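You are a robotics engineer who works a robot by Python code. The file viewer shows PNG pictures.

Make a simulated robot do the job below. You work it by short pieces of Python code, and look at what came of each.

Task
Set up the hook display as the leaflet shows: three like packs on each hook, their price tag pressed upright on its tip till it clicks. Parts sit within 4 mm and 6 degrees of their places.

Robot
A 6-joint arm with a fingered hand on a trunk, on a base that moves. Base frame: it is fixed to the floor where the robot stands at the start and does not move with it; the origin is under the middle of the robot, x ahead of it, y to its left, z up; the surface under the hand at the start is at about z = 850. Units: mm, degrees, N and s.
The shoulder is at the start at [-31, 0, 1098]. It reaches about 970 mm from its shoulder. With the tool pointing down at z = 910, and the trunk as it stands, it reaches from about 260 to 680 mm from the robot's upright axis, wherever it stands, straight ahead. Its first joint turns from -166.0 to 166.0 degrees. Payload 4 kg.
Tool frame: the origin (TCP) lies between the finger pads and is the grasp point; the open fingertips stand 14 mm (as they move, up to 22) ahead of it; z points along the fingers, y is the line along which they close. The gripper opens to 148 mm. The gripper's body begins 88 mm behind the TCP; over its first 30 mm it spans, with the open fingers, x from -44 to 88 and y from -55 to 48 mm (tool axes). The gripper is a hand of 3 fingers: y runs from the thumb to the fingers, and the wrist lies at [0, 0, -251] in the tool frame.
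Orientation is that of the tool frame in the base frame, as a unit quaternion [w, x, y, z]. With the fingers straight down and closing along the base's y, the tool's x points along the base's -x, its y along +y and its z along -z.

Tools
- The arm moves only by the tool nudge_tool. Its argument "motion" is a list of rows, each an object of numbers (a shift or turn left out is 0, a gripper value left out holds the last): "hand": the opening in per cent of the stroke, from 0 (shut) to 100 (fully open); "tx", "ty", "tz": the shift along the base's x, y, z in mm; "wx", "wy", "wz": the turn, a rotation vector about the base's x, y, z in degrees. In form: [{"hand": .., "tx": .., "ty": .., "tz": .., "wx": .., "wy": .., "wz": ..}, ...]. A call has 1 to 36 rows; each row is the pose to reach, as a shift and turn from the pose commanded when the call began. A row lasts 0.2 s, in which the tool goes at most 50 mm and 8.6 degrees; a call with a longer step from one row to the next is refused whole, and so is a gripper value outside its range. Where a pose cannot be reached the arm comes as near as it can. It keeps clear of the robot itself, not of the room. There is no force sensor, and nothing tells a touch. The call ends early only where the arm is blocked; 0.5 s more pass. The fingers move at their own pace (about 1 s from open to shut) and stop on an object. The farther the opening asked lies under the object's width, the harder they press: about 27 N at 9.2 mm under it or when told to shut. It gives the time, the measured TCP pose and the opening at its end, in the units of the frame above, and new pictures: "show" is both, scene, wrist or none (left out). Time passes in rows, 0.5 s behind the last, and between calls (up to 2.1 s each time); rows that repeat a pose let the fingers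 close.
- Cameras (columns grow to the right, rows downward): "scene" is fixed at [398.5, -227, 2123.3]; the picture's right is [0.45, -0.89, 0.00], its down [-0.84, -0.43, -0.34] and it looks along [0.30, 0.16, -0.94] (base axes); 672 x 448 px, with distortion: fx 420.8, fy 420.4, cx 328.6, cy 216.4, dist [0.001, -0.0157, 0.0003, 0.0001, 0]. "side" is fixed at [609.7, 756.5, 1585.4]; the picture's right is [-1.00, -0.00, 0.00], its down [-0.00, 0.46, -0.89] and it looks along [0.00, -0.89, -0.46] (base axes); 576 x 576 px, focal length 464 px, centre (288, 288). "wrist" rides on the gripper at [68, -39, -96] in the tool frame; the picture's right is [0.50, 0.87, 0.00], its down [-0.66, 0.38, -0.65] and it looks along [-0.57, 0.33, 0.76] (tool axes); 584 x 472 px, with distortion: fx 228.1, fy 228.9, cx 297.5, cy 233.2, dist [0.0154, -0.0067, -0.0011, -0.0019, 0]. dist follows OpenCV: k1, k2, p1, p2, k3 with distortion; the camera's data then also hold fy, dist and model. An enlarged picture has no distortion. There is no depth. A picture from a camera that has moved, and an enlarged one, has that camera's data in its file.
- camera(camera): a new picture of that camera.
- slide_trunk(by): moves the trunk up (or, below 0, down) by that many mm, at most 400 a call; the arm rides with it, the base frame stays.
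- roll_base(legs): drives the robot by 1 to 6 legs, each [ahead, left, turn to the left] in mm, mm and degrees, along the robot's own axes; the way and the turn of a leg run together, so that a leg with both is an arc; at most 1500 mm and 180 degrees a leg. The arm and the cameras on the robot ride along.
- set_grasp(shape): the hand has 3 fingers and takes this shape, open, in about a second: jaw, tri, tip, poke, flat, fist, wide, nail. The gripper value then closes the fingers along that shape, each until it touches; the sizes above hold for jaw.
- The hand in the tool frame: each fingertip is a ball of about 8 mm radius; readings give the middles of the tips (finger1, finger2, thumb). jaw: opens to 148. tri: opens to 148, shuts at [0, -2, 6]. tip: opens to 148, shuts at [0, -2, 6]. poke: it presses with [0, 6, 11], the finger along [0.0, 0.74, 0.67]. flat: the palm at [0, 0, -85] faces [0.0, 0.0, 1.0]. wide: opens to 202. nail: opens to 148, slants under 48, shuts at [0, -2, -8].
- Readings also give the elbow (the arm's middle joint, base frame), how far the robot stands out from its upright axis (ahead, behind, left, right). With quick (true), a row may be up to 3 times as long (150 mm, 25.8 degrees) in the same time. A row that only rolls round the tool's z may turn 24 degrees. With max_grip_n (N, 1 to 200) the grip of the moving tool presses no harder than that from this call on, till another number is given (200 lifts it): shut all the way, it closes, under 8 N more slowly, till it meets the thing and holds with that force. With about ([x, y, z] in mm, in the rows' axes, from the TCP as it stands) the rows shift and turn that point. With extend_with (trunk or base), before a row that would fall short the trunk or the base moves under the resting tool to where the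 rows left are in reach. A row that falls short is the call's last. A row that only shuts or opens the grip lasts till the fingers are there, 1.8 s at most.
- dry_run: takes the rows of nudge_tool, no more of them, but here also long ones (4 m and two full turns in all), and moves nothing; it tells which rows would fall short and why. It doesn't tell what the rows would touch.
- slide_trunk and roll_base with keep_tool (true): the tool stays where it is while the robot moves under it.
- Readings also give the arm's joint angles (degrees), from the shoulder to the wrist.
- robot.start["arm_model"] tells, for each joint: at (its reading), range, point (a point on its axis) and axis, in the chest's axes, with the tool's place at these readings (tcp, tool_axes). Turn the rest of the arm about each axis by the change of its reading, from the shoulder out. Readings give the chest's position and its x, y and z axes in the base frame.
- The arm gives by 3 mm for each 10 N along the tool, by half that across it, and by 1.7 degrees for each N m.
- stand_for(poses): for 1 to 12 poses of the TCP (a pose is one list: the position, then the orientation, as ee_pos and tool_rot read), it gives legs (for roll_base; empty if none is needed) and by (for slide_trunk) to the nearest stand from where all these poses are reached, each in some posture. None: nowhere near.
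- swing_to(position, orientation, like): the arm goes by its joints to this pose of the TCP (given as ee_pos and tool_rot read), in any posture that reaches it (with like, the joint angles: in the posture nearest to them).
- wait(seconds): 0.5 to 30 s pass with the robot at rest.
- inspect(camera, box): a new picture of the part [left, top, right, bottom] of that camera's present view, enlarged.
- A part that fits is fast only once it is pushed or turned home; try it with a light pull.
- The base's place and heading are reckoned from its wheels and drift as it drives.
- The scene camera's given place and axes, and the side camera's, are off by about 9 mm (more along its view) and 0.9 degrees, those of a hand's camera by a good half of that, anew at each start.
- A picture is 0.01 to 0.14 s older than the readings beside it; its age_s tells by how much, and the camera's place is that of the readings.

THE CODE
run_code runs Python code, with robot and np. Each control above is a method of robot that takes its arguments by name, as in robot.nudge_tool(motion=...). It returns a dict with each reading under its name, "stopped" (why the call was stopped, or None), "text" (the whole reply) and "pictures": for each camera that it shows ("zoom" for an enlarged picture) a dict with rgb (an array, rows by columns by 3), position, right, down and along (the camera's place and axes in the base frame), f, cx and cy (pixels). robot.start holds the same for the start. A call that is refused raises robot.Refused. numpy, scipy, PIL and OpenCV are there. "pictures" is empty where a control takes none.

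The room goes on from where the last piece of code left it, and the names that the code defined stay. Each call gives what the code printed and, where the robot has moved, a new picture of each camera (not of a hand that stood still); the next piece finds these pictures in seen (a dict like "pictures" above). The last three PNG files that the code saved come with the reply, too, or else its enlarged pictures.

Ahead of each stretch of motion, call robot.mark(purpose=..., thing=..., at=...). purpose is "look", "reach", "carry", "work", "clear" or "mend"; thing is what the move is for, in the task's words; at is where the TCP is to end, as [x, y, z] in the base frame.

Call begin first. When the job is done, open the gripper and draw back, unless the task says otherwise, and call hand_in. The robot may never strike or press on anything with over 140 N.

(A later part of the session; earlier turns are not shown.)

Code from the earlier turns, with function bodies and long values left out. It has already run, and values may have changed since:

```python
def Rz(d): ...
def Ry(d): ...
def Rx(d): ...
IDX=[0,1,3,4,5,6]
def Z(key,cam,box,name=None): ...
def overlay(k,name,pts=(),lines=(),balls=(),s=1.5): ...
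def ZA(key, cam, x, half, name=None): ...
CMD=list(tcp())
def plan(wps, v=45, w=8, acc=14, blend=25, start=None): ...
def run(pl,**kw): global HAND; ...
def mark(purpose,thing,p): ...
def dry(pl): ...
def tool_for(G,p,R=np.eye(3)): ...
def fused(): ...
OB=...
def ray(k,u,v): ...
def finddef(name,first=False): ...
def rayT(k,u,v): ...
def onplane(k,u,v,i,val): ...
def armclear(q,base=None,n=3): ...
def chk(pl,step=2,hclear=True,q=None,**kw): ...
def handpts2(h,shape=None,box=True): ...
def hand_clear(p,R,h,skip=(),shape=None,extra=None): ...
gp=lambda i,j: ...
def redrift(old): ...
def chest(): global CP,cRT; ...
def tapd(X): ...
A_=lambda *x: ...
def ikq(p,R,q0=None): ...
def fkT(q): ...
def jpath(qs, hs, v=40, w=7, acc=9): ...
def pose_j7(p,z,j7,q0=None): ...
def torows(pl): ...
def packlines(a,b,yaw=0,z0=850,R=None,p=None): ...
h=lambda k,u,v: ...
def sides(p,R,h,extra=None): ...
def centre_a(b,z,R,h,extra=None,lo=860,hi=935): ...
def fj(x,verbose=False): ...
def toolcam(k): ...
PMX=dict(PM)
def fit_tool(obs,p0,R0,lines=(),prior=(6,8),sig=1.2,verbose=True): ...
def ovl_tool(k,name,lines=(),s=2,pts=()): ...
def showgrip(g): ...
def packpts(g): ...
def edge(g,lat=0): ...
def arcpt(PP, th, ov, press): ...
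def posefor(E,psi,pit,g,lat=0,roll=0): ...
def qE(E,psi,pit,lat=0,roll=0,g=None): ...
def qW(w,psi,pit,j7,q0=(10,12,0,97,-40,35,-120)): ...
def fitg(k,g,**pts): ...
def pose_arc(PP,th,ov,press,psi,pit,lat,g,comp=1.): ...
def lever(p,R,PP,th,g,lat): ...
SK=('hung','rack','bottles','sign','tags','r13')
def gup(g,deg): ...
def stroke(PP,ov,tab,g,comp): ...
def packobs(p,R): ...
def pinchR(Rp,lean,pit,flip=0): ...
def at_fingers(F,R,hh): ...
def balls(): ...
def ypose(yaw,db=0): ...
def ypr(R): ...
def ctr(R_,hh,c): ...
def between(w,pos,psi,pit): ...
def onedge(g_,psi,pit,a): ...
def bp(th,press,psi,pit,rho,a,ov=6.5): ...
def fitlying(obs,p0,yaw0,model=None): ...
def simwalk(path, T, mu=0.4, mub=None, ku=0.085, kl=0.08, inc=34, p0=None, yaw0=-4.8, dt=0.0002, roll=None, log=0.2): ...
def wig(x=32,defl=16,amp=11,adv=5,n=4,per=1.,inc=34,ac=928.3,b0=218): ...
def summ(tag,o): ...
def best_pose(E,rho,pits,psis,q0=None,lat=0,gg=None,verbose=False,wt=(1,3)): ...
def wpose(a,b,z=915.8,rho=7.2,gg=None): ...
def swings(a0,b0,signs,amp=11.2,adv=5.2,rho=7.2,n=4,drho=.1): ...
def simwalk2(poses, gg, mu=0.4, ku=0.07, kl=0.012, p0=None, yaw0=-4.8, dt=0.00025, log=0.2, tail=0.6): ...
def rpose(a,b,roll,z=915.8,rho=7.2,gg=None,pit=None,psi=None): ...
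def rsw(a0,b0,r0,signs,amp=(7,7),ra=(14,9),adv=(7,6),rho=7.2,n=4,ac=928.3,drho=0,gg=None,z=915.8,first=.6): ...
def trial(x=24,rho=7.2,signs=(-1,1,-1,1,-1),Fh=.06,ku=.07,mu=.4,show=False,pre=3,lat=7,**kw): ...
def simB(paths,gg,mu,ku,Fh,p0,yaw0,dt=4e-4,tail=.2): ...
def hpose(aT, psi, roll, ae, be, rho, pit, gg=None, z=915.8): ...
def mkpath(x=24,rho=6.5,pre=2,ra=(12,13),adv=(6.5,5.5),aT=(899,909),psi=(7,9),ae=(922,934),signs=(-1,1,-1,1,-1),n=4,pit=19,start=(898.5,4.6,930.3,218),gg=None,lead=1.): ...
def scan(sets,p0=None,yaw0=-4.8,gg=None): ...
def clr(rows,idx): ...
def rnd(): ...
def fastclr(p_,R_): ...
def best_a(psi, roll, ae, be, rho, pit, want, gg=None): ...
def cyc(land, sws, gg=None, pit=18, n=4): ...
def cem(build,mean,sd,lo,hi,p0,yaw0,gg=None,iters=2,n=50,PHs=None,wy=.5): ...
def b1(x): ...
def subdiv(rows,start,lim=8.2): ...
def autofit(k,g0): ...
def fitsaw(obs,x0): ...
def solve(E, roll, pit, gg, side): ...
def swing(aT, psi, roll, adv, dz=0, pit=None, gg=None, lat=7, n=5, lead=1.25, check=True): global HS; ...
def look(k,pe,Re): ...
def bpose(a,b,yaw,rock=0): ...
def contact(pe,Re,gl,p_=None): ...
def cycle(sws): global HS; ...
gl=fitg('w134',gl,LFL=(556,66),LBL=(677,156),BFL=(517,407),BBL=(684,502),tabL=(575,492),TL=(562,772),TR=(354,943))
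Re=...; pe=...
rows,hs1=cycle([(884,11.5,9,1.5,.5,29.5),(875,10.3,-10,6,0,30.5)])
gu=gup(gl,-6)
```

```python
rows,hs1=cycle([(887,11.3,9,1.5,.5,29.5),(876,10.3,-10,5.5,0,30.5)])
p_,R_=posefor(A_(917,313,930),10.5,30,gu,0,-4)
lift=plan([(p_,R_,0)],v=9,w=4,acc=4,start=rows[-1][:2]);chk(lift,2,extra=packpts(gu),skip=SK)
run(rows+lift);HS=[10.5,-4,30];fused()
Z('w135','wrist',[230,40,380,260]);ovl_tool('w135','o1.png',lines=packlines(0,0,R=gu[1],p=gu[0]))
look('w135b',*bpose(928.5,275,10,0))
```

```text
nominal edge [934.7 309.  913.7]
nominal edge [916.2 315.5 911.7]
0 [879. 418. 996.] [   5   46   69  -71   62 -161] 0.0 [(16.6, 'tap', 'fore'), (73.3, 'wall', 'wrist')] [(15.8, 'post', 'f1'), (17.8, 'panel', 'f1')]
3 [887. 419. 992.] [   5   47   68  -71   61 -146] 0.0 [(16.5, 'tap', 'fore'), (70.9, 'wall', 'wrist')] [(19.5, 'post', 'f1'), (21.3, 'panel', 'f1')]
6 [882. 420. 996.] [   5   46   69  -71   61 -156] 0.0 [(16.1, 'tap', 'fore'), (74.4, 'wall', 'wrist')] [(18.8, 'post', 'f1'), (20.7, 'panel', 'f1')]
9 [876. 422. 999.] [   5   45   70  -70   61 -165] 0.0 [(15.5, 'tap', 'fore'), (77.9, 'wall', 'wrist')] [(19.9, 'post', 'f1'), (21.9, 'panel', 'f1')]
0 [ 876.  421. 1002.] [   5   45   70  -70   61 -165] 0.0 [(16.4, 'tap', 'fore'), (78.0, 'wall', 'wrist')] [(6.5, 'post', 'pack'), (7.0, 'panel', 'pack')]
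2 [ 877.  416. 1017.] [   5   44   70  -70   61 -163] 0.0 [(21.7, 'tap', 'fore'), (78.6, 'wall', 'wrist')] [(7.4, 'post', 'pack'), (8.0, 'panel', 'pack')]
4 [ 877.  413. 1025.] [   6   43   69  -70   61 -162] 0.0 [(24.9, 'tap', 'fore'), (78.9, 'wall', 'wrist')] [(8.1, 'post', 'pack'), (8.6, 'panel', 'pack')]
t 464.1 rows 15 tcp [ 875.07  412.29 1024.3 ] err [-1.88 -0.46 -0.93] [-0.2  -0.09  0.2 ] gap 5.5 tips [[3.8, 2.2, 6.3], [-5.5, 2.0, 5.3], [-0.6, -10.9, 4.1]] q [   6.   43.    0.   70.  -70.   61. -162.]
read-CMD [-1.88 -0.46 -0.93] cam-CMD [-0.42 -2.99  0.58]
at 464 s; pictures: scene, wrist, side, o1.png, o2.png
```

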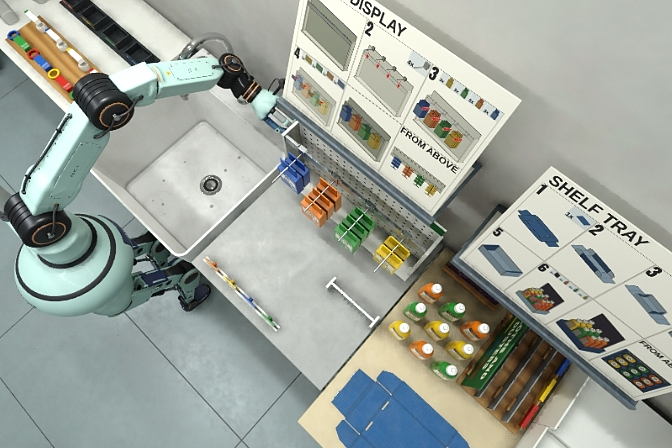

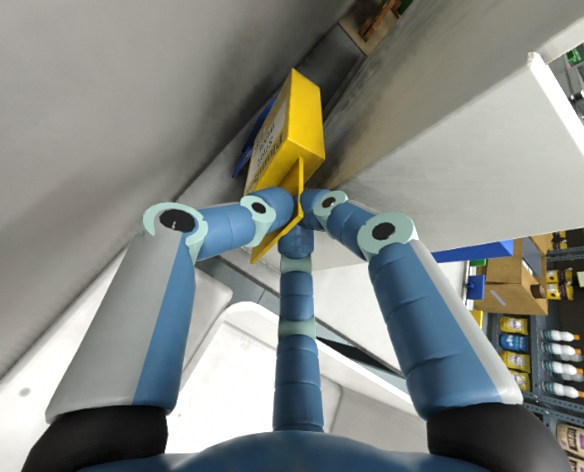

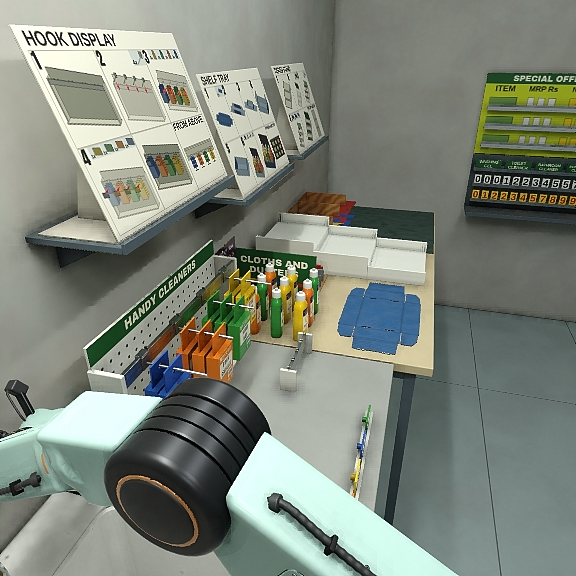

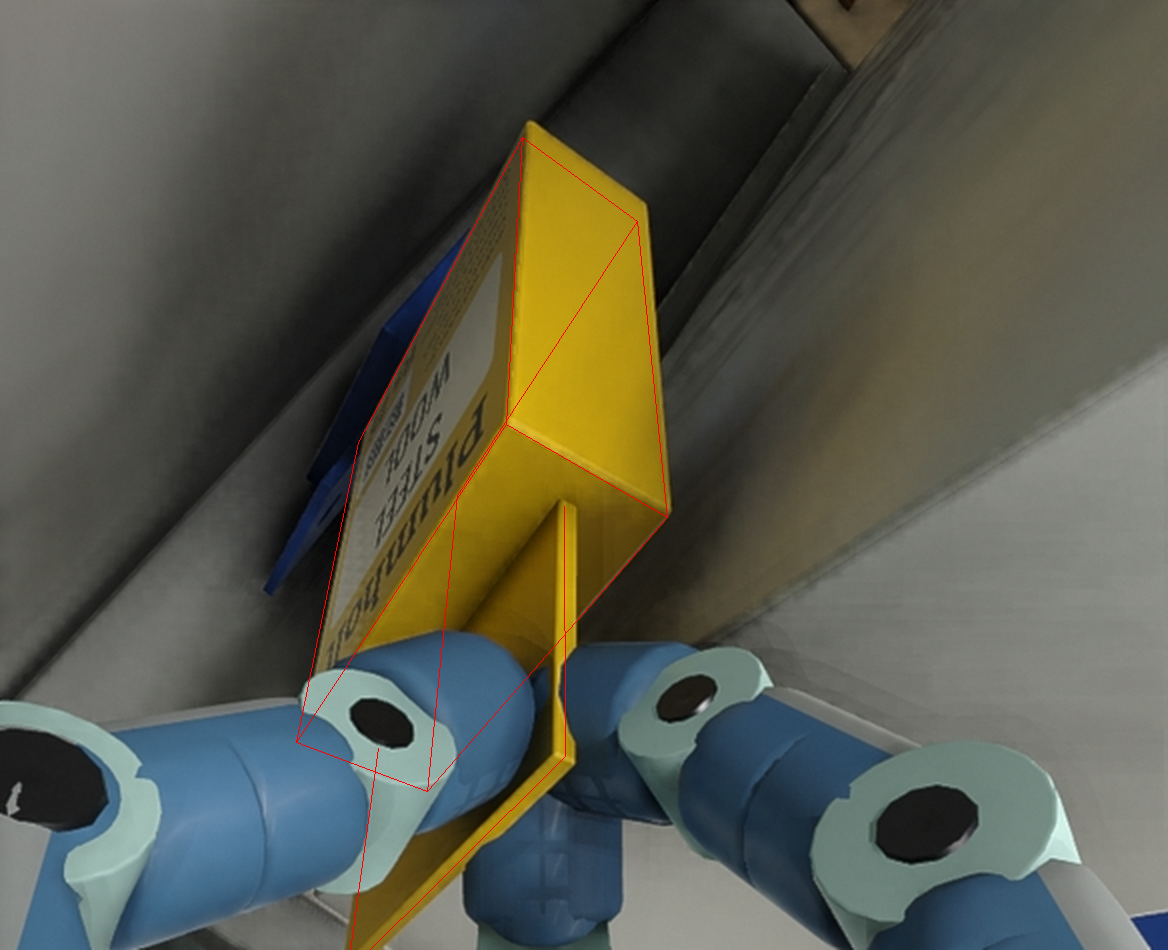

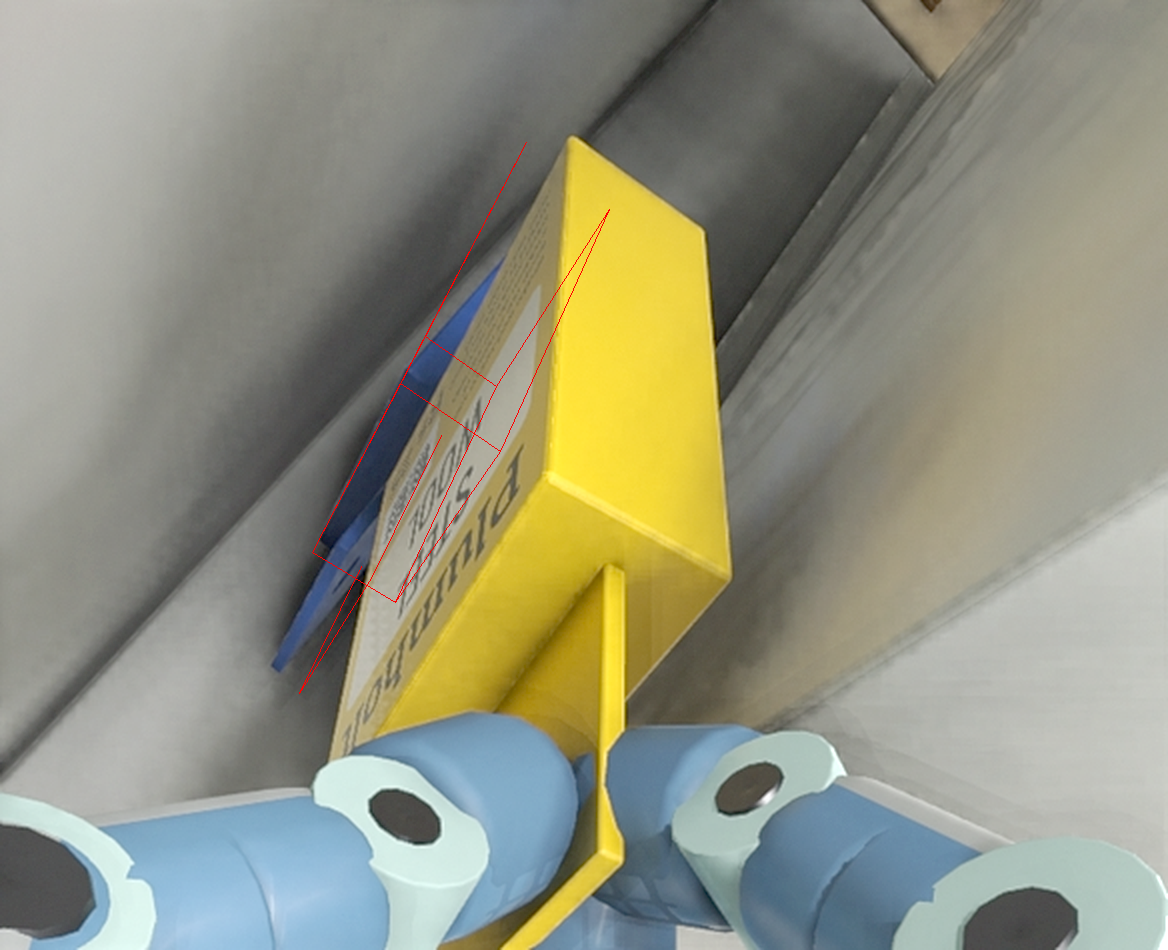

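```python
g=fitg('w135',gu,LFL=(529,119),LBL=(647,204),BFL=(508,421),BBL=(672,513),tabL=(568,502),TL=(565,764),LFR=(360,440))
bp2,bR2=fitlying([('w135b','b5',319,539),('w135b','e2',271,665),('w135b','e1',279,672),('w135b','b4',407,372),('w135b','e4',331,552),('w135b','e3',343,561)],A_(928,303,886),0)
print('far plate corner',onplane(*h('w135b',918,65),2,856))
im=overlay('w135b','o2.png',lines=packlines(0,0,R=bR2,p=bp2),s=2)
```

```text
in hand [-16.9  -8.   15. ] dx [ 1.  -0.2 -1.7 -0.1  1.2 -0.4] rms 1.2 sd [0.5 0.5 1.2 0.3 0.3 0.7]
axis in hand: up(+x) 13.2 deg, to thumb 6.3 deg; roll -1.8 nip in pack [ 3.8 19.   6.2] far low edge [-24.8 -23.1 137.4] far top edge [ 45.  -19.  121.3]
lying [929.2 302.   -0.5  -0.1] rms 1.71 sd [0.42 0.75 0.94 0.69] tab end [929.3 317.6 886. ] far [928.2 183.8 886. ]
far plate corner [ 880.06 -131.15  856.  ]
at 464 s; pictures: o2.png
```

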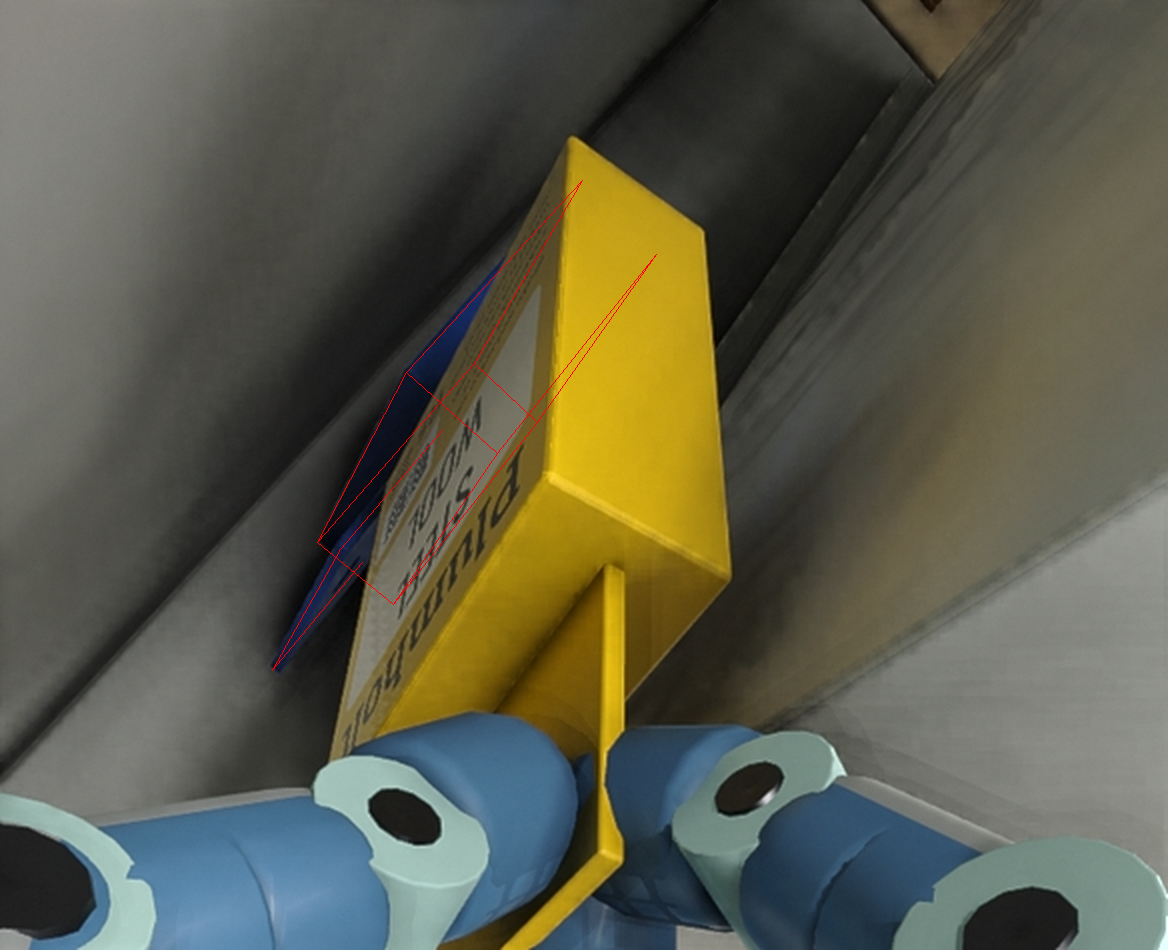

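```python
g=fit_tool([(nm,*h('w135',*uv)) for nm,uv in dict(LFL=(529,119),LBL=(647,204),BFL=(508,421),BBL=(672,513),tabL=(568,502),TL=(565,764)).items()],*gup(gu,1.2),prior=(.7,3));showgrip(g)
for E,roll in ((A_(949,310,930),1),(A_(949,310,897),1),(A_(924,311,897),-3)):
    print(E)
    for pit in (28,31,34):
        for psi in (7,9,11,13,15):
            p_,R_=posefor(E,psi,pit,g,0,roll);q,e=ikq(p_,R_);hc=[c for c in hand_clear(p_,R_,0,extra=packpts(g),skip=SK) if c[1:]!=('wall','pack')][0];ac=armclear(q,n=1)[0]
            if hc[0]>1 and ac[0]>10 and q[6]>-169: print('   ',pit,psi,np.round(p_),round(q[6]),ac,hc,[np.round(p_+R_@(g[0]+g[1]@A_(*PMX[k])),1).tolist() for k in ('LFL','LFR','LBR')],np.round(ypr(R_@g[1]),1))
```

```text
in hand [-17.6  -7.6  16.8] dx [ 0.1  0.2 -0.3 -0.   0.4 -0.4] rms 0.45 sd [0.3 0.4 0.7 0.3 0.2 0.7]
axis in hand: up(+x) 13.7 deg, to thumb 6.4 deg; roll -1.7 nip in pack [ 3.2 20.1  7.6] far low edge [-24.5 -22.9 139.2] far top edge [ 45.2 -18.8 122.6]
[949. 310. 930.]
    28 9 [ 908.  417. 1017.] -160 (12.3, 'tap', 'fore') (4.7, 'wall', 'thumb') [[958.7, 294.6, 1000.4], [961.2, 313.2, 931.5], [936.7, 307.1, 929.0]] [15.4 14.1 -5.7]
    28 11 [ 905.  415. 1017.] -159 (16.1, 'tap', 'fore') (9.8, 'wall', 'thumb') [[959.3, 295.0, 1000.4], [961.1, 313.6, 931.5], [936.8, 306.7, 929.0]] [17.4 14.1 -5.7]
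    28 13 [ 901.  413. 1017.] -157 (19.6, 'tap', 'fore') (14.9, 'wall', 'thumb') [[959.8, 295.3, 1000.4], [961.0, 314.0, 931.5], [936.9, 306.2, 929.0]] [19.4 14.1 -5.7]
    28 15 [ 898.  412. 1017.] -156 (23.3, 'tap', 'fore') (18.7, 'post', 'f1') [[960.3, 295.7, 1000.4], [960.8, 314.4, 931.5], [937.0, 305.8, 929.0]] [21.4 14.1 -5.7]
    31 9 [ 909.  412. 1022.] -164 (21.7, 'tap', 'fore') (3.8, 'wall', 'thumb') [[959.3, 291.0, 999.4], [961.2, 313.1, 931.6], [936.7, 307.1, 928.9]] [15.5 17.  -5.9]
    31 11 [ 906.  410. 1022.] -163 (26.0, 'tap', 'fore') (8.7, 'wall', 'thumb') [[960.0, 291.4, 999.4], [961.1, 313.5, 931.6], [936.8, 306.7, 928.9]] [17.5 17.  -5.9]
    31 13 [ 902.  409. 1022.] -162 (29.0, 'tap', 'fore') (13.7, 'wall', 'thumb') [[960.6, 291.8, 999.4], [961.0, 313.9, 931.6], [936.9, 306.3, 928.9]] [19.5 17.  -5.9]
    31 15 [ 899.  407. 1022.] -161 (33.1, 'tap', 'fore') (14.7, 'post', 'f1') [[961.2, 292.2, 999.4], [960.8, 314.4, 931.6], [937.0, 305.9, 928.9]] [21.5 17.  -5.9]
    34 9 [ 910.  407. 1028.] -169 (32.6, 'tap', 'fore') (2.8, 'wall', 'thumb') [[959.9, 287.4, 998.3], [961.2, 313.0, 931.6], [936.7, 307.2, 928.9]] [15.6 20.  -6.2]
    34 11 [ 907.  406. 1028.] -168 (36.2, 'tap', 'fore') (7.5, 'wall', 'thumb') [[960.7, 287.8, 998.3], [961.1, 313.4, 931.6], [936.8, 306.8, 928.9]] [17.6 20.  -6.2]
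    34 13 [ 903.  404. 1028.] -167 (39.9, 'tap', 'fore') (12.3, 'wall', 'thumb') [[961.4, 288.2, 998.3], [961.0, 313.9, 931.6], [936.9, 306.3, 928.9]] [19.6 20.  -6.2]
    34 15 [ 900.  402. 1028.] -166 (44.4, 'tap', 'fore') (10.8, 'post', 'f1') [[962.2, 288.7, 998.3], [960.9, 314.3, 931.6], [937.0, 305.9, 928.9]] [21.6 20.  -6.2]
[949. 310. 897.]
    28 9 [908. 417. 984.] -157 (11.1, 'tap', 'fore') (4.7, 'wall', 'thumb') [[958.7, 294.6, 967.4], [961.2, 313.2, 898.5], [936.7, 307.1, 896.0]] [15.4 14.1 -5.7]
    28 11 [905. 415. 984.] -156 (14.4, 'tap', 'fore') (9.8, 'wall', 'thumb') [[959.3, 295.0, 967.4], [961.1, 313.6, 898.5], [936.8, 306.7, 896.0]] [17.4 14.1 -5.7]
    28 13 [901. 413. 984.] -154 (17.5, 'tap', 'fore') (14.9, 'wall', 'thumb') [[959.8, 295.3, 967.4], [961.0, 314.0, 898.5], [936.9, 306.2, 896.0]] [19.4 14.1 -5.7]
    28 15 [898. 412. 984.] -152 (22.1, 'tap', 'fore') (18.7, 'post', 'f1') [[960.3, 295.7, 967.4], [960.8, 314.4, 898.5], [937.0, 305.8, 896.0]] [21.4 14.1 -5.7]
    31 9 [909. 412. 989.] -161 (20.6, 'tap', 'fore') (3.8, 'wall', 'thumb') [[959.3, 291.0, 966.4], [961.2, 313.1, 898.6], [936.7, 307.1, 895.9]] [15.5 17.  -5.9]
    31 11 [906. 410. 989.] -160 (23.2, 'tap', 'fore') (8.7, 'wall', 'thumb') [[960.0, 291.4, 966.4], [961.1, 313.5, 898.6], [936.8, 306.7, 895.9]] [17.5 17.  -5.9]
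    31 13 [902. 409. 989.] -158 (26.9, 'tap', 'fore') (13.7, 'wall', 'thumb') [[960.6, 291.8, 966.4], [961.0, 313.9, 898.6], [936.9, 306.3, 895.9]] [19.5 17.  -5.9]
    31 15 [899. 407. 989.] -157 (31.5, 'tap', 'fore') (14.7, 'post', 'f1') [[961.2, 292.2, 966.4], [960.8, 314.4, 898.6], [937.0, 305.9, 895.9]] [21.5 17.  -5.9]
    34 9 [910. 407. 995.] -165 (30.1, 'tap', 'fore') (2.8, 'wall', 'thumb') [[959.9, 287.4, 965.3], [961.2, 313.0, 898.6], [936.7, 307.2, 895.9]] [15.6 20.  -6.2]
    34 11 [907. 406. 995.] -164 (32.9, 'tap', 'fore') (7.5, 'wall', 'thumb') [[960.7, 287.8, 965.3], [961.1, 313.4, 898.6], [936.8, 306.8, 895.9]] [17.6 20.  -6.2]
    34 13 [903. 404. 995.] -163 (36.9, 'tap', 'fore') (12.3, 'wall', 'thumb') [[961.4, 288.2, 965.3], [961.0, 313.9, 898.6], [936.9, 306.3, 895.9]] [19.6 20.  -6.2]
    34 15 [900. 402. 995.] -162 (41.1, 'tap', 'fore') (10.8, 'post', 'f1') [[962.2, 288.7, 965.3], [960.9, 314.3, 898.6], [937.0, 305.9, 895.9]] [21.6 20.  -6.2]
[924. 311. 897.]
    28 9 [885. 417. 985.] -157 (12.6, 'tap', 'fore') (16.7, 'post', 'pack') [[938.5, 296.7, 966.8], [936.2, 314.6, 897.7], [911.7, 307.7, 896.8]] [16.4 14.5 -2.2]
    28 11 [882. 416. 985.] -155 (16.8, 'tap', 'fore') (13.9, 'post', 'pack') [[939.0, 297.2, 966.8], [936.0, 315.0, 897.7], [911.9, 307.3, 896.8]] [18.4 14.5 -2.2]
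    28 13 [878. 414. 985.] -154 (19.4, 'tap', 'fore') (11.0, 'post', 'pack') [[939.5, 297.7, 966.8], [935.9, 315.4, 897.7], [912.0, 306.8, 896.8]] [20.4 14.5 -2.2]
    28 15 [874. 412. 985.] -152 (23.4, 'tap', 'fore') (8.1, 'post', 'pack') [[939.9, 298.3, 966.8], [935.7, 315.8, 897.7], [912.2, 306.4, 896.8]] [22.4 14.5 -2.2]
    31 7 [890. 414. 991.] -162 (19.0, 'tap', 'fore') (16.6, 'post', 'f1') [[938.4, 292.6, 965.8], [936.3, 314.1, 897.8], [911.6, 308.1, 896.7]] [14.5 17.5 -2.5]
    31 9 [886. 412. 991.] -161 (22.4, 'tap', 'fore') (13.6, 'post', 'f1') [[939.1, 293.1, 965.8], [936.2, 314.6, 897.8], [911.7, 307.7, 896.7]] [16.5 17.5 -2.5]
    31 11 [883. 411. 991.] -159 (25.6, 'tap', 'fore') (10.7, 'post', 'f1') [[939.7, 293.6, 965.8], [936.0, 315.0, 897.8], [911.9, 307.3, 896.7]] [18.5 17.5 -2.5]
    31 13 [879. 409. 991.] -158 (28.9, 'tap', 'fore') (7.9, 'post', 'f1') [[940.3, 294.2, 965.8], [935.9, 315.4, 897.8], [912.0, 306.8, 896.7]] [20.5 17.5 -2.5]
    31 15 [876. 408. 991.] -157 (33.3, 'tap', 'fore') (5.3, 'post', 'f1') [[940.9, 294.8, 965.8], [935.7, 315.8, 897.8], [912.2, 306.4, 896.7]] [22.5 17.5 -2.5]
    34 7 [890. 409. 996.] -166 (29.1, 'tap', 'fore') (12.3, 'post', 'f1') [[938.9, 289.0, 964.7], [936.3, 314.1, 897.9], [911.6, 308.1, 896.6]] [14.6 20.4 -2.9]
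    34 9 [887. 407. 996.] -165 (33.0, 'tap', 'fore') (9.4, 'post', 'f1') [[939.6, 289.6, 964.7], [936.2, 314.5, 897.9], [911.7, 307.7, 896.6]] [16.6 20.4 -2.9]
    34 11 [884. 406. 996.] -164 (35.6, 'tap', 'fore') (6.5, 'post', 'f1') [[940.4, 290.1, 964.7], [936.0, 314.9, 897.9], [911.9, 307.3, 896.6]] [18.6 20.4 -2.9]
    34 13 [880. 405. 996.] -163 (39.3, 'tap', 'fore') (3.8, 'post', 'f1') [[941.1, 290.7, 964.7], [935.9, 315.3, 897.9], [912.0, 306.9, 896.6]] [20.6 20.4 -2.9]
    34 15 [877. 403. 996.] -162 (43.9, 'tap', 'fore') (1.1, 'post', 'f1') [[941.8, 291.3, 964.7], [935.7, 315.8, 897.9], [912.1, 306.4, 896.6]] [22.6 20.4 -2.9]
at 464 s; pictures: none, as the robot has not moved
```

```python
def W_(E,psi,pit,roll,v): p_,R_=posefor(A_(*E),psi,pit,g,0,roll);return (p_+A_(.8,1.3,.5),R_,0,v)
Wp=[W_((948.3,310,931),10,30,0,10),W_((948.5,310,898),10,30,0,8),W_((938,311,897),9.5,30,-4,6),W_((923.5,312,897),9,30,-5.5,6)]
pl=plan(Wp,w=3,acc=4,blend=3);chk(pl,3,extra=packpts(g),skip=SK)
run(pl);fused();HS=[9,-5.5,30]
Z('w136','wrist',[230,40,380,260]);ovl_tool('w136','o1.png',lines=packlines(0,0,R=g[1],p=g[0]))
look('w136b',*bpose(921,277,15,0))
```

```text
0 [ 880.  413. 1025.] [   6   44   68  -69   62 -162] 0.0 [(24.3, 'tap', 'fore'), (76.0, 'wall', 'wrist')] [(10.9, 'post', 'pack'), (11.3, 'panel', 'pack')]
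3 [ 905.  414. 1023.] [   5   49   59  -67   64 -163] 0.0 [(20.3, 'tap', 'fore'), (51.2, 'wall', 'wrist')] [(2.8, 'wall', 'pack'), (8.6, 'wall', 'cam')]
6 [ 908.  414. 1002.] [   5   51   58  -68   63 -162] 0.0 [(18.1, 'tap', 'fore'), (47.6, 'wall', 'wrist')] [(-0.1, 'wall', 'pack'), (6.0, 'wall', 'thumb')]
9 [901. 415. 990.] [   5   51   60  -68   63 -163] 0.0 [(17.2, 'tap', 'fore'), (51.9, 'wall', 'wrist')] [(5.7, 'wall', 'pack'), (7.9, 'wall', 'cam')]
12 [887. 416. 990.] [   5   49   65  -69   63 -162] 0.0 [(17.4, 'tap', 'fore'), (62.5, 'wall', 'wrist')] [(16.9, 'post', 'pack'), (17.4, 'panel', 'pack')]
t 467.3 rows 13 tcp [887.52 416.84 989.1 ] err [ 0.21  0.83 -1.06] [ 0.07 -0.02  0.1 ] gap 5.5 tips [[3.8, 2.2, 6.3], [-5.5, 2.0, 5.3], [-0.6, -10.9, 4.1]] q [   5.   48.    0.   65.  -69.   63. -162.]
read-CMD [ 0.21  0.83 -1.06] cam-CMD [ 0.56  0.83 -0.17]
at 467 s; pictures: scene, wrist, side, o1.png, o2.png
```

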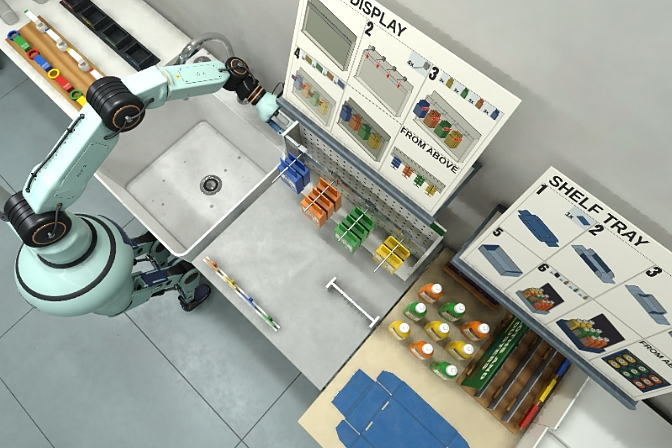

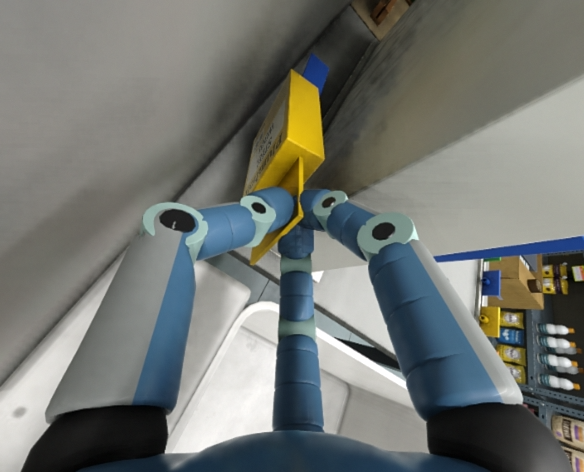

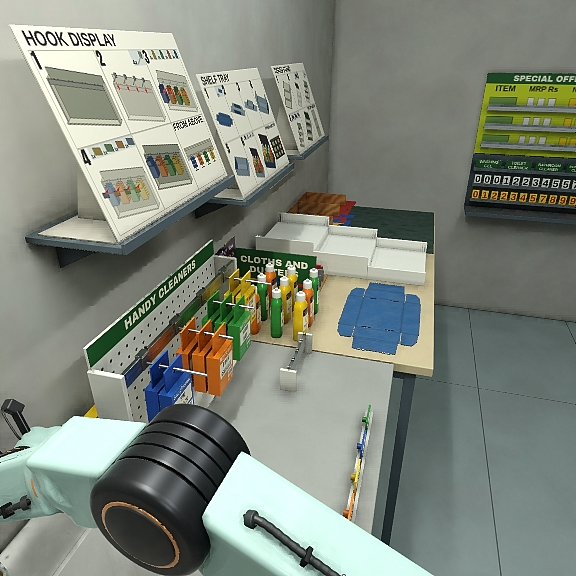

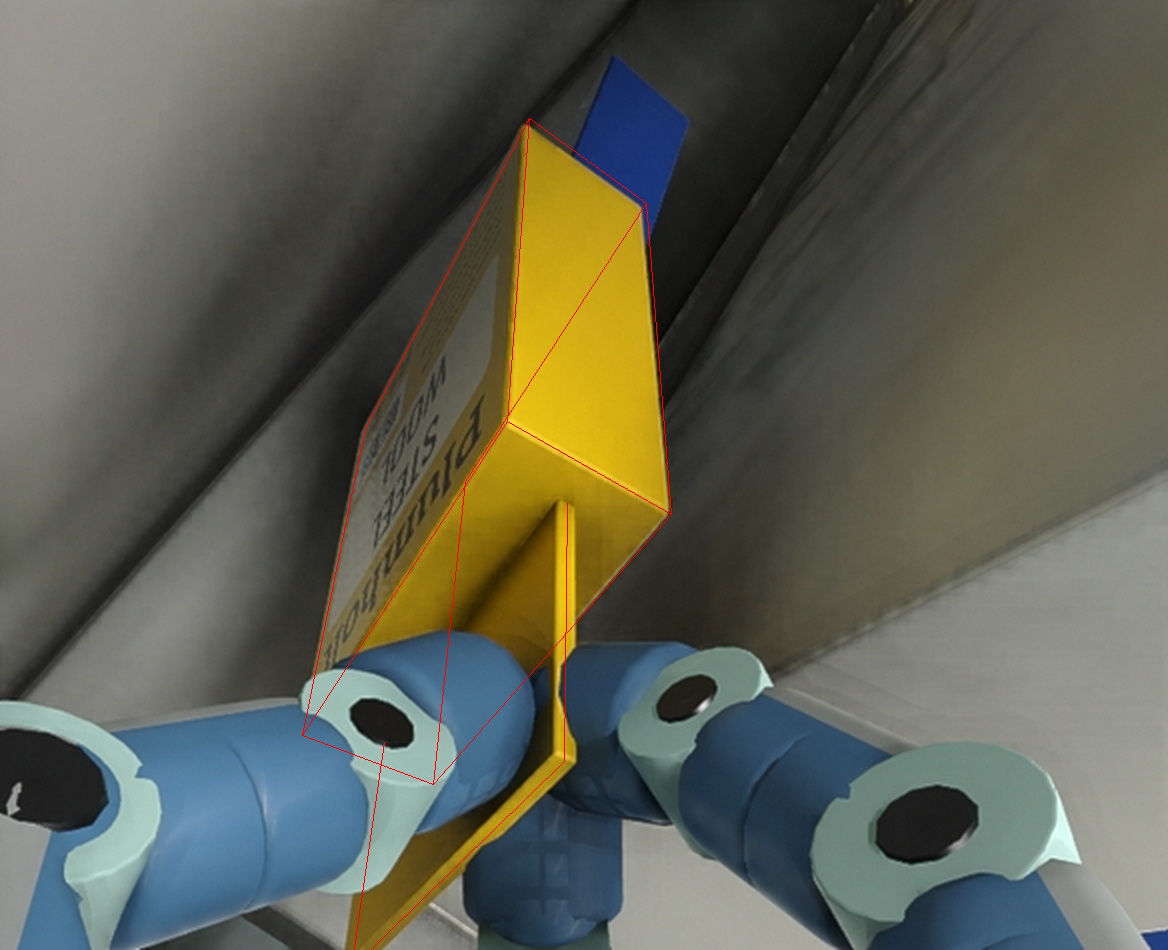

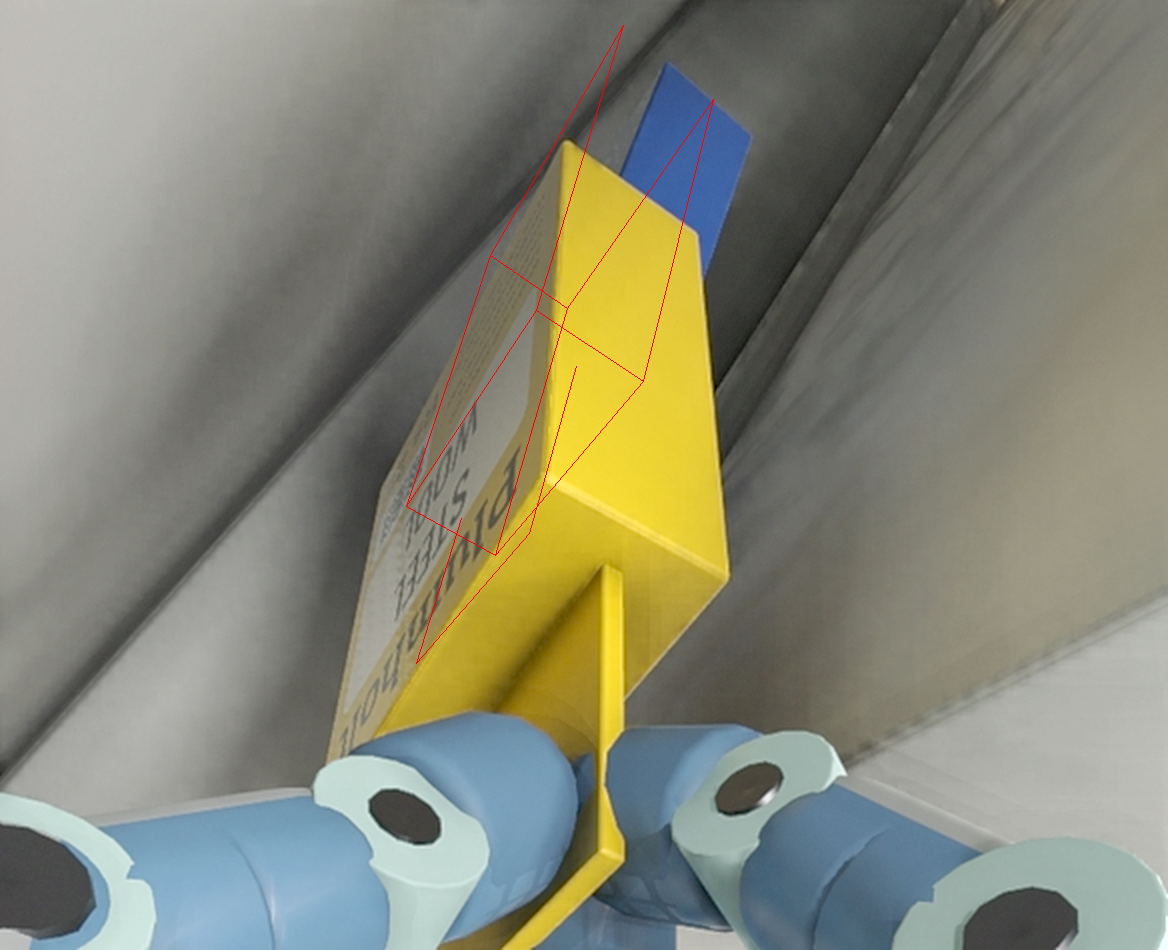

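```python
far={'f4':(666,61),'f3':(752,135)}
print({k:np.round(onplane(*h('w136b',*v),2,921.8),1) for k,v in far.items()},'edge pts',onplane(*h('w136b',623,173),2,921.8),onplane(*h('w136b',707,272),2,921.8))
g=fit_tool([(nm,*h('w136',*uv)) for nm,uv in dict(LFL=(525,123),LBL=(643,207),BFL=(507,422),BBL=(671,514),tabL=(567,503),TL=(565,763)).items()],*g,prior=(.7,3));showgrip(g)
q5=np.array([30,8,0,96,2,57,-49.])
for a_,b_ in ((560,330),(600,330),(620,350),(540,300),(600,280)):
    for yaw in (0,-20,-35):
        p_,R_=tool_for(g,A_(a_,b_,968.2),Rz(yaw));q,e=ikq(p_,R_,q5);print(a_,b_,yaw,np.round(p_),np.round(q[IDX]),round(e,1),armclear(q,n=1),hand_clear(p_,R_,14,extra=packpts(g),skip=('bench',))[:2])
print(finddef('pack_grasp')[-1][1]);print(finddef('reach_pack')[-1][1])
```

```text
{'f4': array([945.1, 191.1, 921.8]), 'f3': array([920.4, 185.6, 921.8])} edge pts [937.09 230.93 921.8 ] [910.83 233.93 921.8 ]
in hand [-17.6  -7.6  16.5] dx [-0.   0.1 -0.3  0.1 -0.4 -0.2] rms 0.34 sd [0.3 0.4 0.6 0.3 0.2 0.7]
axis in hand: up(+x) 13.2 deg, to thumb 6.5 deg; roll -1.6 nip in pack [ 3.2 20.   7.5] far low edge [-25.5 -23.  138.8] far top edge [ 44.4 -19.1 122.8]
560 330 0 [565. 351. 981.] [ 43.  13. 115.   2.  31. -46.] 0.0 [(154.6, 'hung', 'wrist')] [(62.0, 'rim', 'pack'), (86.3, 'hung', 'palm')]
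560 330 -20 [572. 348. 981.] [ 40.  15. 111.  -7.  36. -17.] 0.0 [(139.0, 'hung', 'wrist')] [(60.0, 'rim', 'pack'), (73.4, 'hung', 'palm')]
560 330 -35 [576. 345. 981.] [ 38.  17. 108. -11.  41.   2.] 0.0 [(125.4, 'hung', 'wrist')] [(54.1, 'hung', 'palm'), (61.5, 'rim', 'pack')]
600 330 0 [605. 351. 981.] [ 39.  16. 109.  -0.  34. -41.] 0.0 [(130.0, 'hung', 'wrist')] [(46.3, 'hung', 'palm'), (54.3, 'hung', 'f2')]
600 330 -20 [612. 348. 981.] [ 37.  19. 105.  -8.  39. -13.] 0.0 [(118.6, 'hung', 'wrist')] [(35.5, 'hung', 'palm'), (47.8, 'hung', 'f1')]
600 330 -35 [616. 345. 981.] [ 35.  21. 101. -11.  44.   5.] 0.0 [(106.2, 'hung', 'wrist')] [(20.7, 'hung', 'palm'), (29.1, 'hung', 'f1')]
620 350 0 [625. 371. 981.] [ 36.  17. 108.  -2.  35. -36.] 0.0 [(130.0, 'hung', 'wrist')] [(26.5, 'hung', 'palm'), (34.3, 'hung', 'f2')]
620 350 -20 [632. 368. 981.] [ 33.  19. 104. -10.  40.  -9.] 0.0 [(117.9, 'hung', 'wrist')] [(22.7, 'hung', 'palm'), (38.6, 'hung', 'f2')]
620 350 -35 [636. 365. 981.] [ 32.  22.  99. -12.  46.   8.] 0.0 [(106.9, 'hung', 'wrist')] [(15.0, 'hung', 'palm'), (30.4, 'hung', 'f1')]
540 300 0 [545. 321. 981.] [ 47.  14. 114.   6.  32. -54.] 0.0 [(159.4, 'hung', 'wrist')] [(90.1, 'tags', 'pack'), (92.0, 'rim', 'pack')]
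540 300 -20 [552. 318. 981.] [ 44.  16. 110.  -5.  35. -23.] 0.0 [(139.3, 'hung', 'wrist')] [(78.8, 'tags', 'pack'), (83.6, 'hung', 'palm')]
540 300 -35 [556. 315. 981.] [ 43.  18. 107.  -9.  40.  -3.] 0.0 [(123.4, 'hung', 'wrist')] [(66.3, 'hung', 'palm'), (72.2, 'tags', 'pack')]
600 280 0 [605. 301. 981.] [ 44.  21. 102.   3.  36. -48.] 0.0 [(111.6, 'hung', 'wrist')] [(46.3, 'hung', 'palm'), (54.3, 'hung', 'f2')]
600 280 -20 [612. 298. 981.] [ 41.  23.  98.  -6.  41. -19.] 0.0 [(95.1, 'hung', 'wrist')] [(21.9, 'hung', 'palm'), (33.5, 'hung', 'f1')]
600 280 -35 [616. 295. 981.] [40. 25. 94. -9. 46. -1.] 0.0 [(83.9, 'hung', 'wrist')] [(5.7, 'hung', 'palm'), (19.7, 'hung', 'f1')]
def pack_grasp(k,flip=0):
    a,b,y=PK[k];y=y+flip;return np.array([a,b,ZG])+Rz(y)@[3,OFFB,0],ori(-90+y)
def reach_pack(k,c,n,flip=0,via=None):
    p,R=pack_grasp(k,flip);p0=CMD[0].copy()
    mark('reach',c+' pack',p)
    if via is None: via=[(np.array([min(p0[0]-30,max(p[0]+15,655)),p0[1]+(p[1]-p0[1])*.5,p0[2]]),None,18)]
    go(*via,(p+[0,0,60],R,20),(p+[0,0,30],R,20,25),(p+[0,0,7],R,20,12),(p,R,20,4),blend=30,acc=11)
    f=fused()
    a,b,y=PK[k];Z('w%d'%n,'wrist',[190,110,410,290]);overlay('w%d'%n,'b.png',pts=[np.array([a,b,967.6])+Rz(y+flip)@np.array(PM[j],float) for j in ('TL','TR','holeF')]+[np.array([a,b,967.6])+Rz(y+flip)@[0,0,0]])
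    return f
at 467 s; pictures: none, as the robot has not moved
```

```python
bR3=Rz(11.6)@Rx(-90);bp3=A_(932.8,188.4,886)+bR3@A_(0,0,118.2);OB['blu']=packobs(bp3,bR3);print(bp3+bR3@A_(0,0,15.6))
def Q(*v): return np.array([v[0],v[1],0,*v[2:]],float)
q0=ikq(*CMD)[0]
qa=ikq(*posefor(A_(927,321,915),11,31,g,0,-3),q0)[0]
pk,Rk_=tool_for(g,A_(560,320,968.2),Rz(0));qk=ikq(pk+A_(0,0,12),Rk_,q5)[0];qh=ikq(pk+A_(12,14,55),Rk_,qk)[0]
qs=[q0,qa,Q(5.5,37,76,-72,54,-162),Q(6,26,89,-77,44,-159),Q(8,17,101,-79,31,-147),Q(10,9,109,-64,21,-126),Q(17,4,113,-12,26,-92),Q(32,5,114,0,34,-62),qh,qk]
print(np.round(qs))
pl=plan(jpath(qs,[0]*len(qs))+[(pk+A_(0,0,1.2),Rk_,0,4)],v=36,w=7,acc=8,blend=.01);print(len(pl))
chk(pl,2,extra=packpts(g),skip=('bench',))
```

```text
[905.9  319.47 886.  ]
[[   5.   49.    0.   65.  -69.   63. -162.]
 [   5.   45.    0.   67.  -69.   61. -161.]
 [   6.   37.    0.   76.  -72.   54. -162.]
 [   6.   26.    0.   89.  -77.   44. -159.]
 [   8.   17.    0.  101.  -79.   31. -147.]
 [  10.    9.    0.  109.  -64.   21. -126.]
 [  17.    4.    0.  113.  -12.   26.  -92.]
 [  32.    5.    0.  114.    0.   34.  -62.]
 [  42.    9.    0.  110.    1.   40.  -45.]
 [  44.   13.    0.  113.    3.   34.  -48.]]
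44
0 [887. 417. 996.] [   5   48   66  -69   62 -162] 0.0 [(18.5, 'tap', 'fore'), (65.3, 'wall', 'wrist')] [(2.9, 'blu', 'pack'), (17.5, 'post', 'pack')]
2 [ 885.  423. 1031.] [   5   42   71  -70   58 -162] 0.0 [(21.8, 'tap', 'fore'), (84.4, 'wall', 'wrist')] [(12.6, 'wall', 'pack'), (20.9, 'post', 'pack')]
4 [ 871.  441. 1089.] [   6   28   86  -76   47 -160] 0.0 [(23.9, 'tap', 'wrist'), (144.0, 'wall', 'wrist')] [(5.0, 'wall', 'pack'), (21.5, 'post', 'pack')]
6 [ 841.  466. 1097.] [   8   19   99  -79   33 -150] 0.0 [(49.9, 'tap', 'wrist'), (204.9, 'wall', 'wrist')] [(21.4, 'post', 'pack'), (22.1, 'wall', 'pack')]
8 [ 823.  483. 1100.] [   9   14  104  -76   26 -140] 0.0 [(73.1, 'tap', 'wrist'), (235.4, 'wall', 'wrist')] [(21.4, 'post', 'pack'), (22.8, 'panel', 'pack')]
10 [ 810.  497. 1100.] [   9   11  107  -70   23 -133] 0.0 [(87.2, 'tap', 'wrist'), (247.8, 'shelf', 'wrist')] [(19.5, 'post', 'pack'), (21.2, 'panel', 'pack')]
12 [ 796.  502. 1099.] [  10    9  109  -64   21 -126] 0.0 [(98.6, 'tap', 'wrist'), (249.0, 'shelf', 'wrist')] [(21.4, 'post', 'pack'), (23.7, 'panel', 'pack')]
14 [ 782.  501. 1096.] [  11    8  110  -56   21 -120] 0.0 [(107.6, 'tap', 'wrist'), (248.4, 'shelf', 'wrist')] [(17.4, 'post', 'pack'), (23.8, 'panel', 'pack')]
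16 [ 769.  502. 1092.] [  12    7  111  -48   22 -115] 0.0 [(115.9, 'tap', 'wrist'), (247.2, 'shelf', 'wrist')] [(17.8, 'post', 'pack'), (41.5, 'panel', 'pack')]
18 [ 757.  505. 1088.] [  12    6  111  -39   22 -110] 0.0 [(123.9, 'tap', 'wrist'), (245.6, 'shelf', 'wrist')] [(24.3, 'post', 'pack'), (56.3, 'panel', 'pack')]
20 [ 745.  508. 1083.] [  13    5  112  -30   23 -106] 0.0 [(132.1, 'tap', 'wrist'), (243.5, 'shelf', 'wrist')] [(42.0, 'post', 'pack'), (66.0, 'panel', 'pack')]
22 [ 735.  511. 1078.] [  15    4  112  -22   24 -101] 0.0 [(140.2, 'tap', 'wrist'), (240.1, 'shelf', 'wrist')] [(54.3, 'post', 'pack'), (73.2, 'panel', 'pack')]
24 [ 724.  510. 1073.] [ 16   4 113 -15  25 -95] 0.0 [(149.3, 'tap', 'wrist'), (236.1, 'shelf', 'wrist')] [(54.8, 'post', 'pack'), (83.4, 'panel', 'pack')]
26 [ 710.  501. 1066.] [ 18   4 113 -10  27 -88] 0.0 [(161.7, 'tap', 'wrist'), (229.8, 'shelf', 'wrist')] [(50.6, 'post', 'pack'), (77.6, 'hung', 'pack')]
28 [ 692.  481. 1060.] [ 22   4 114  -6  29 -81] 0.0 [(181.3, 'tap', 'wrist'), (222.2, 'shelf', 'wrist')] [(58.0, 'hung', 'pack'), (62.9, 'post', 'pack')]
30 [ 669.  457. 1054.] [ 26   4 114  -3  31 -73] 0.0 [(205.7, 'tap', 'wrist'), (211.9, 'bracket', 'wrist')] [(36.4, 'hung', 'pack'), (59.5, 'rim', 'pack')]
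32 [ 643.  432. 1048.] [ 30   5 114  -1  33 -66] 0.0 [(195.7, 'bracket', 'wrist'), (209.0, 'hung', 'wrist')] [(27.4, 'hung', 'pack'), (53.2, 'rim', 'pack')]
34 [ 616.  406. 1044.] [ 34   5 113   0  36 -57] 0.0 [(180.5, 'bracket', 'wrist'), (205.7, 'hung', 'wrist')] [(45.0, 'hung', 'pack'), (52.6, 'hung', 'f2')]
36 [ 593.  374. 1044.] [ 39   7 111   1  39 -48] 0.0 [(163.3, 'bracket', 'wrist'), (196.4, 'hung', 'wrist')] [(65.6, 'hung', 'f2'), (65.8, 'rim', 'pack')]
38 [ 571.  348. 1018.] [ 43  11 111   2  38 -46] 0.0 [(172.1, 'hung', 'wrist'), (172.9, 'bracket', 'wrist')] [(69.5, 'rim', 'pack'), (81.1, 'hung', 'palm')]
40 [565. 341. 994.] [ 44  13 113   3  34 -48] 0.0 [(157.8, 'hung', 'wrist'), (192.9, 'bracket', 'fore')] [(71.8, 'rim', 'pack'), (86.1, 'hung', 'palm')]
42 [565. 341. 986.] [ 44  13 114   3  32 -48] 0.0 [(153.2, 'hung', 'wrist'), (198.8, 'bracket', 'fore')] [(72.0, 'rim', 'pack'), (86.3, 'hung', 'palm')]
43 [565. 341. 982.] [ 44  14 114   3  32 -48] 0.0 [(151.2, 'hung', 'wrist'), (201.5, 'bracket', 'fore')] [(72.0, 'rim', 'pack'), (86.3, 'hung', 'palm')]
at 467 s; pictures: none, as the robot has not moved
```

```python
qs[2]=Q(5.8,36.5,77.5,-72,53,-162);qs[3]=Q(6.3,25.5,90.5,-77,43,-159)
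pl=plan(jpath(qs[:-1],[0]*(len(qs)-1)),v=42,w=8.2,acc=9,blend=.01);print(len(pl))
print(min(hand_clear(p_,R_,0,extra=packpts(g),skip=('bench','blu'))[0] for p_,R_,_ in pl))
dry(pl)
mark('carry','yellow pack, to stand on the bench for now',pk)
run(pl);fused()
Z('w137','wrist',[230,40,380,260]);ovl_tool('w137','o1.png',lines=packlines(0,0,R=g[1],p=g[0]))
ZA('sd137','side',CMD[0]+A_(0,-15,-60),100);overlay('sd137','o2.png',lines=packlines(0,0,R=CMD[1]@g[1],p=CMD[0]+CMD[1]@g[0]),s=1.6)
```

```text
35
(8.2, 'wall', 'pack')
every row is in reach
fingertips at the last pose, as now bent (base frame): [[658.0, 196.0, 1028.0], [656.0, 187.0, 1031.0], [645.0, 195.0, 1030.0]]
t 474.5 rows 35 tcp [ 576.54  354.37 1035.3 ] err [-0.49 -0.88 -0.67] [-0.07  0.06 -0.16] gap 5.5 tips [[3.8, 2.2, 6.3], [-5.5, 2.0, 5.3], [-0.6, -10.9, 4.1]] q [ 42.   9.   0. 110.   1.  40. -45.]
read-CMD [-0.49 -0.88 -0.67] cam-CMD [ 0.39 -1.61 -0.5 ]
at 475 s; pictures: scene, wrist, side, o1.png, o2.png
```

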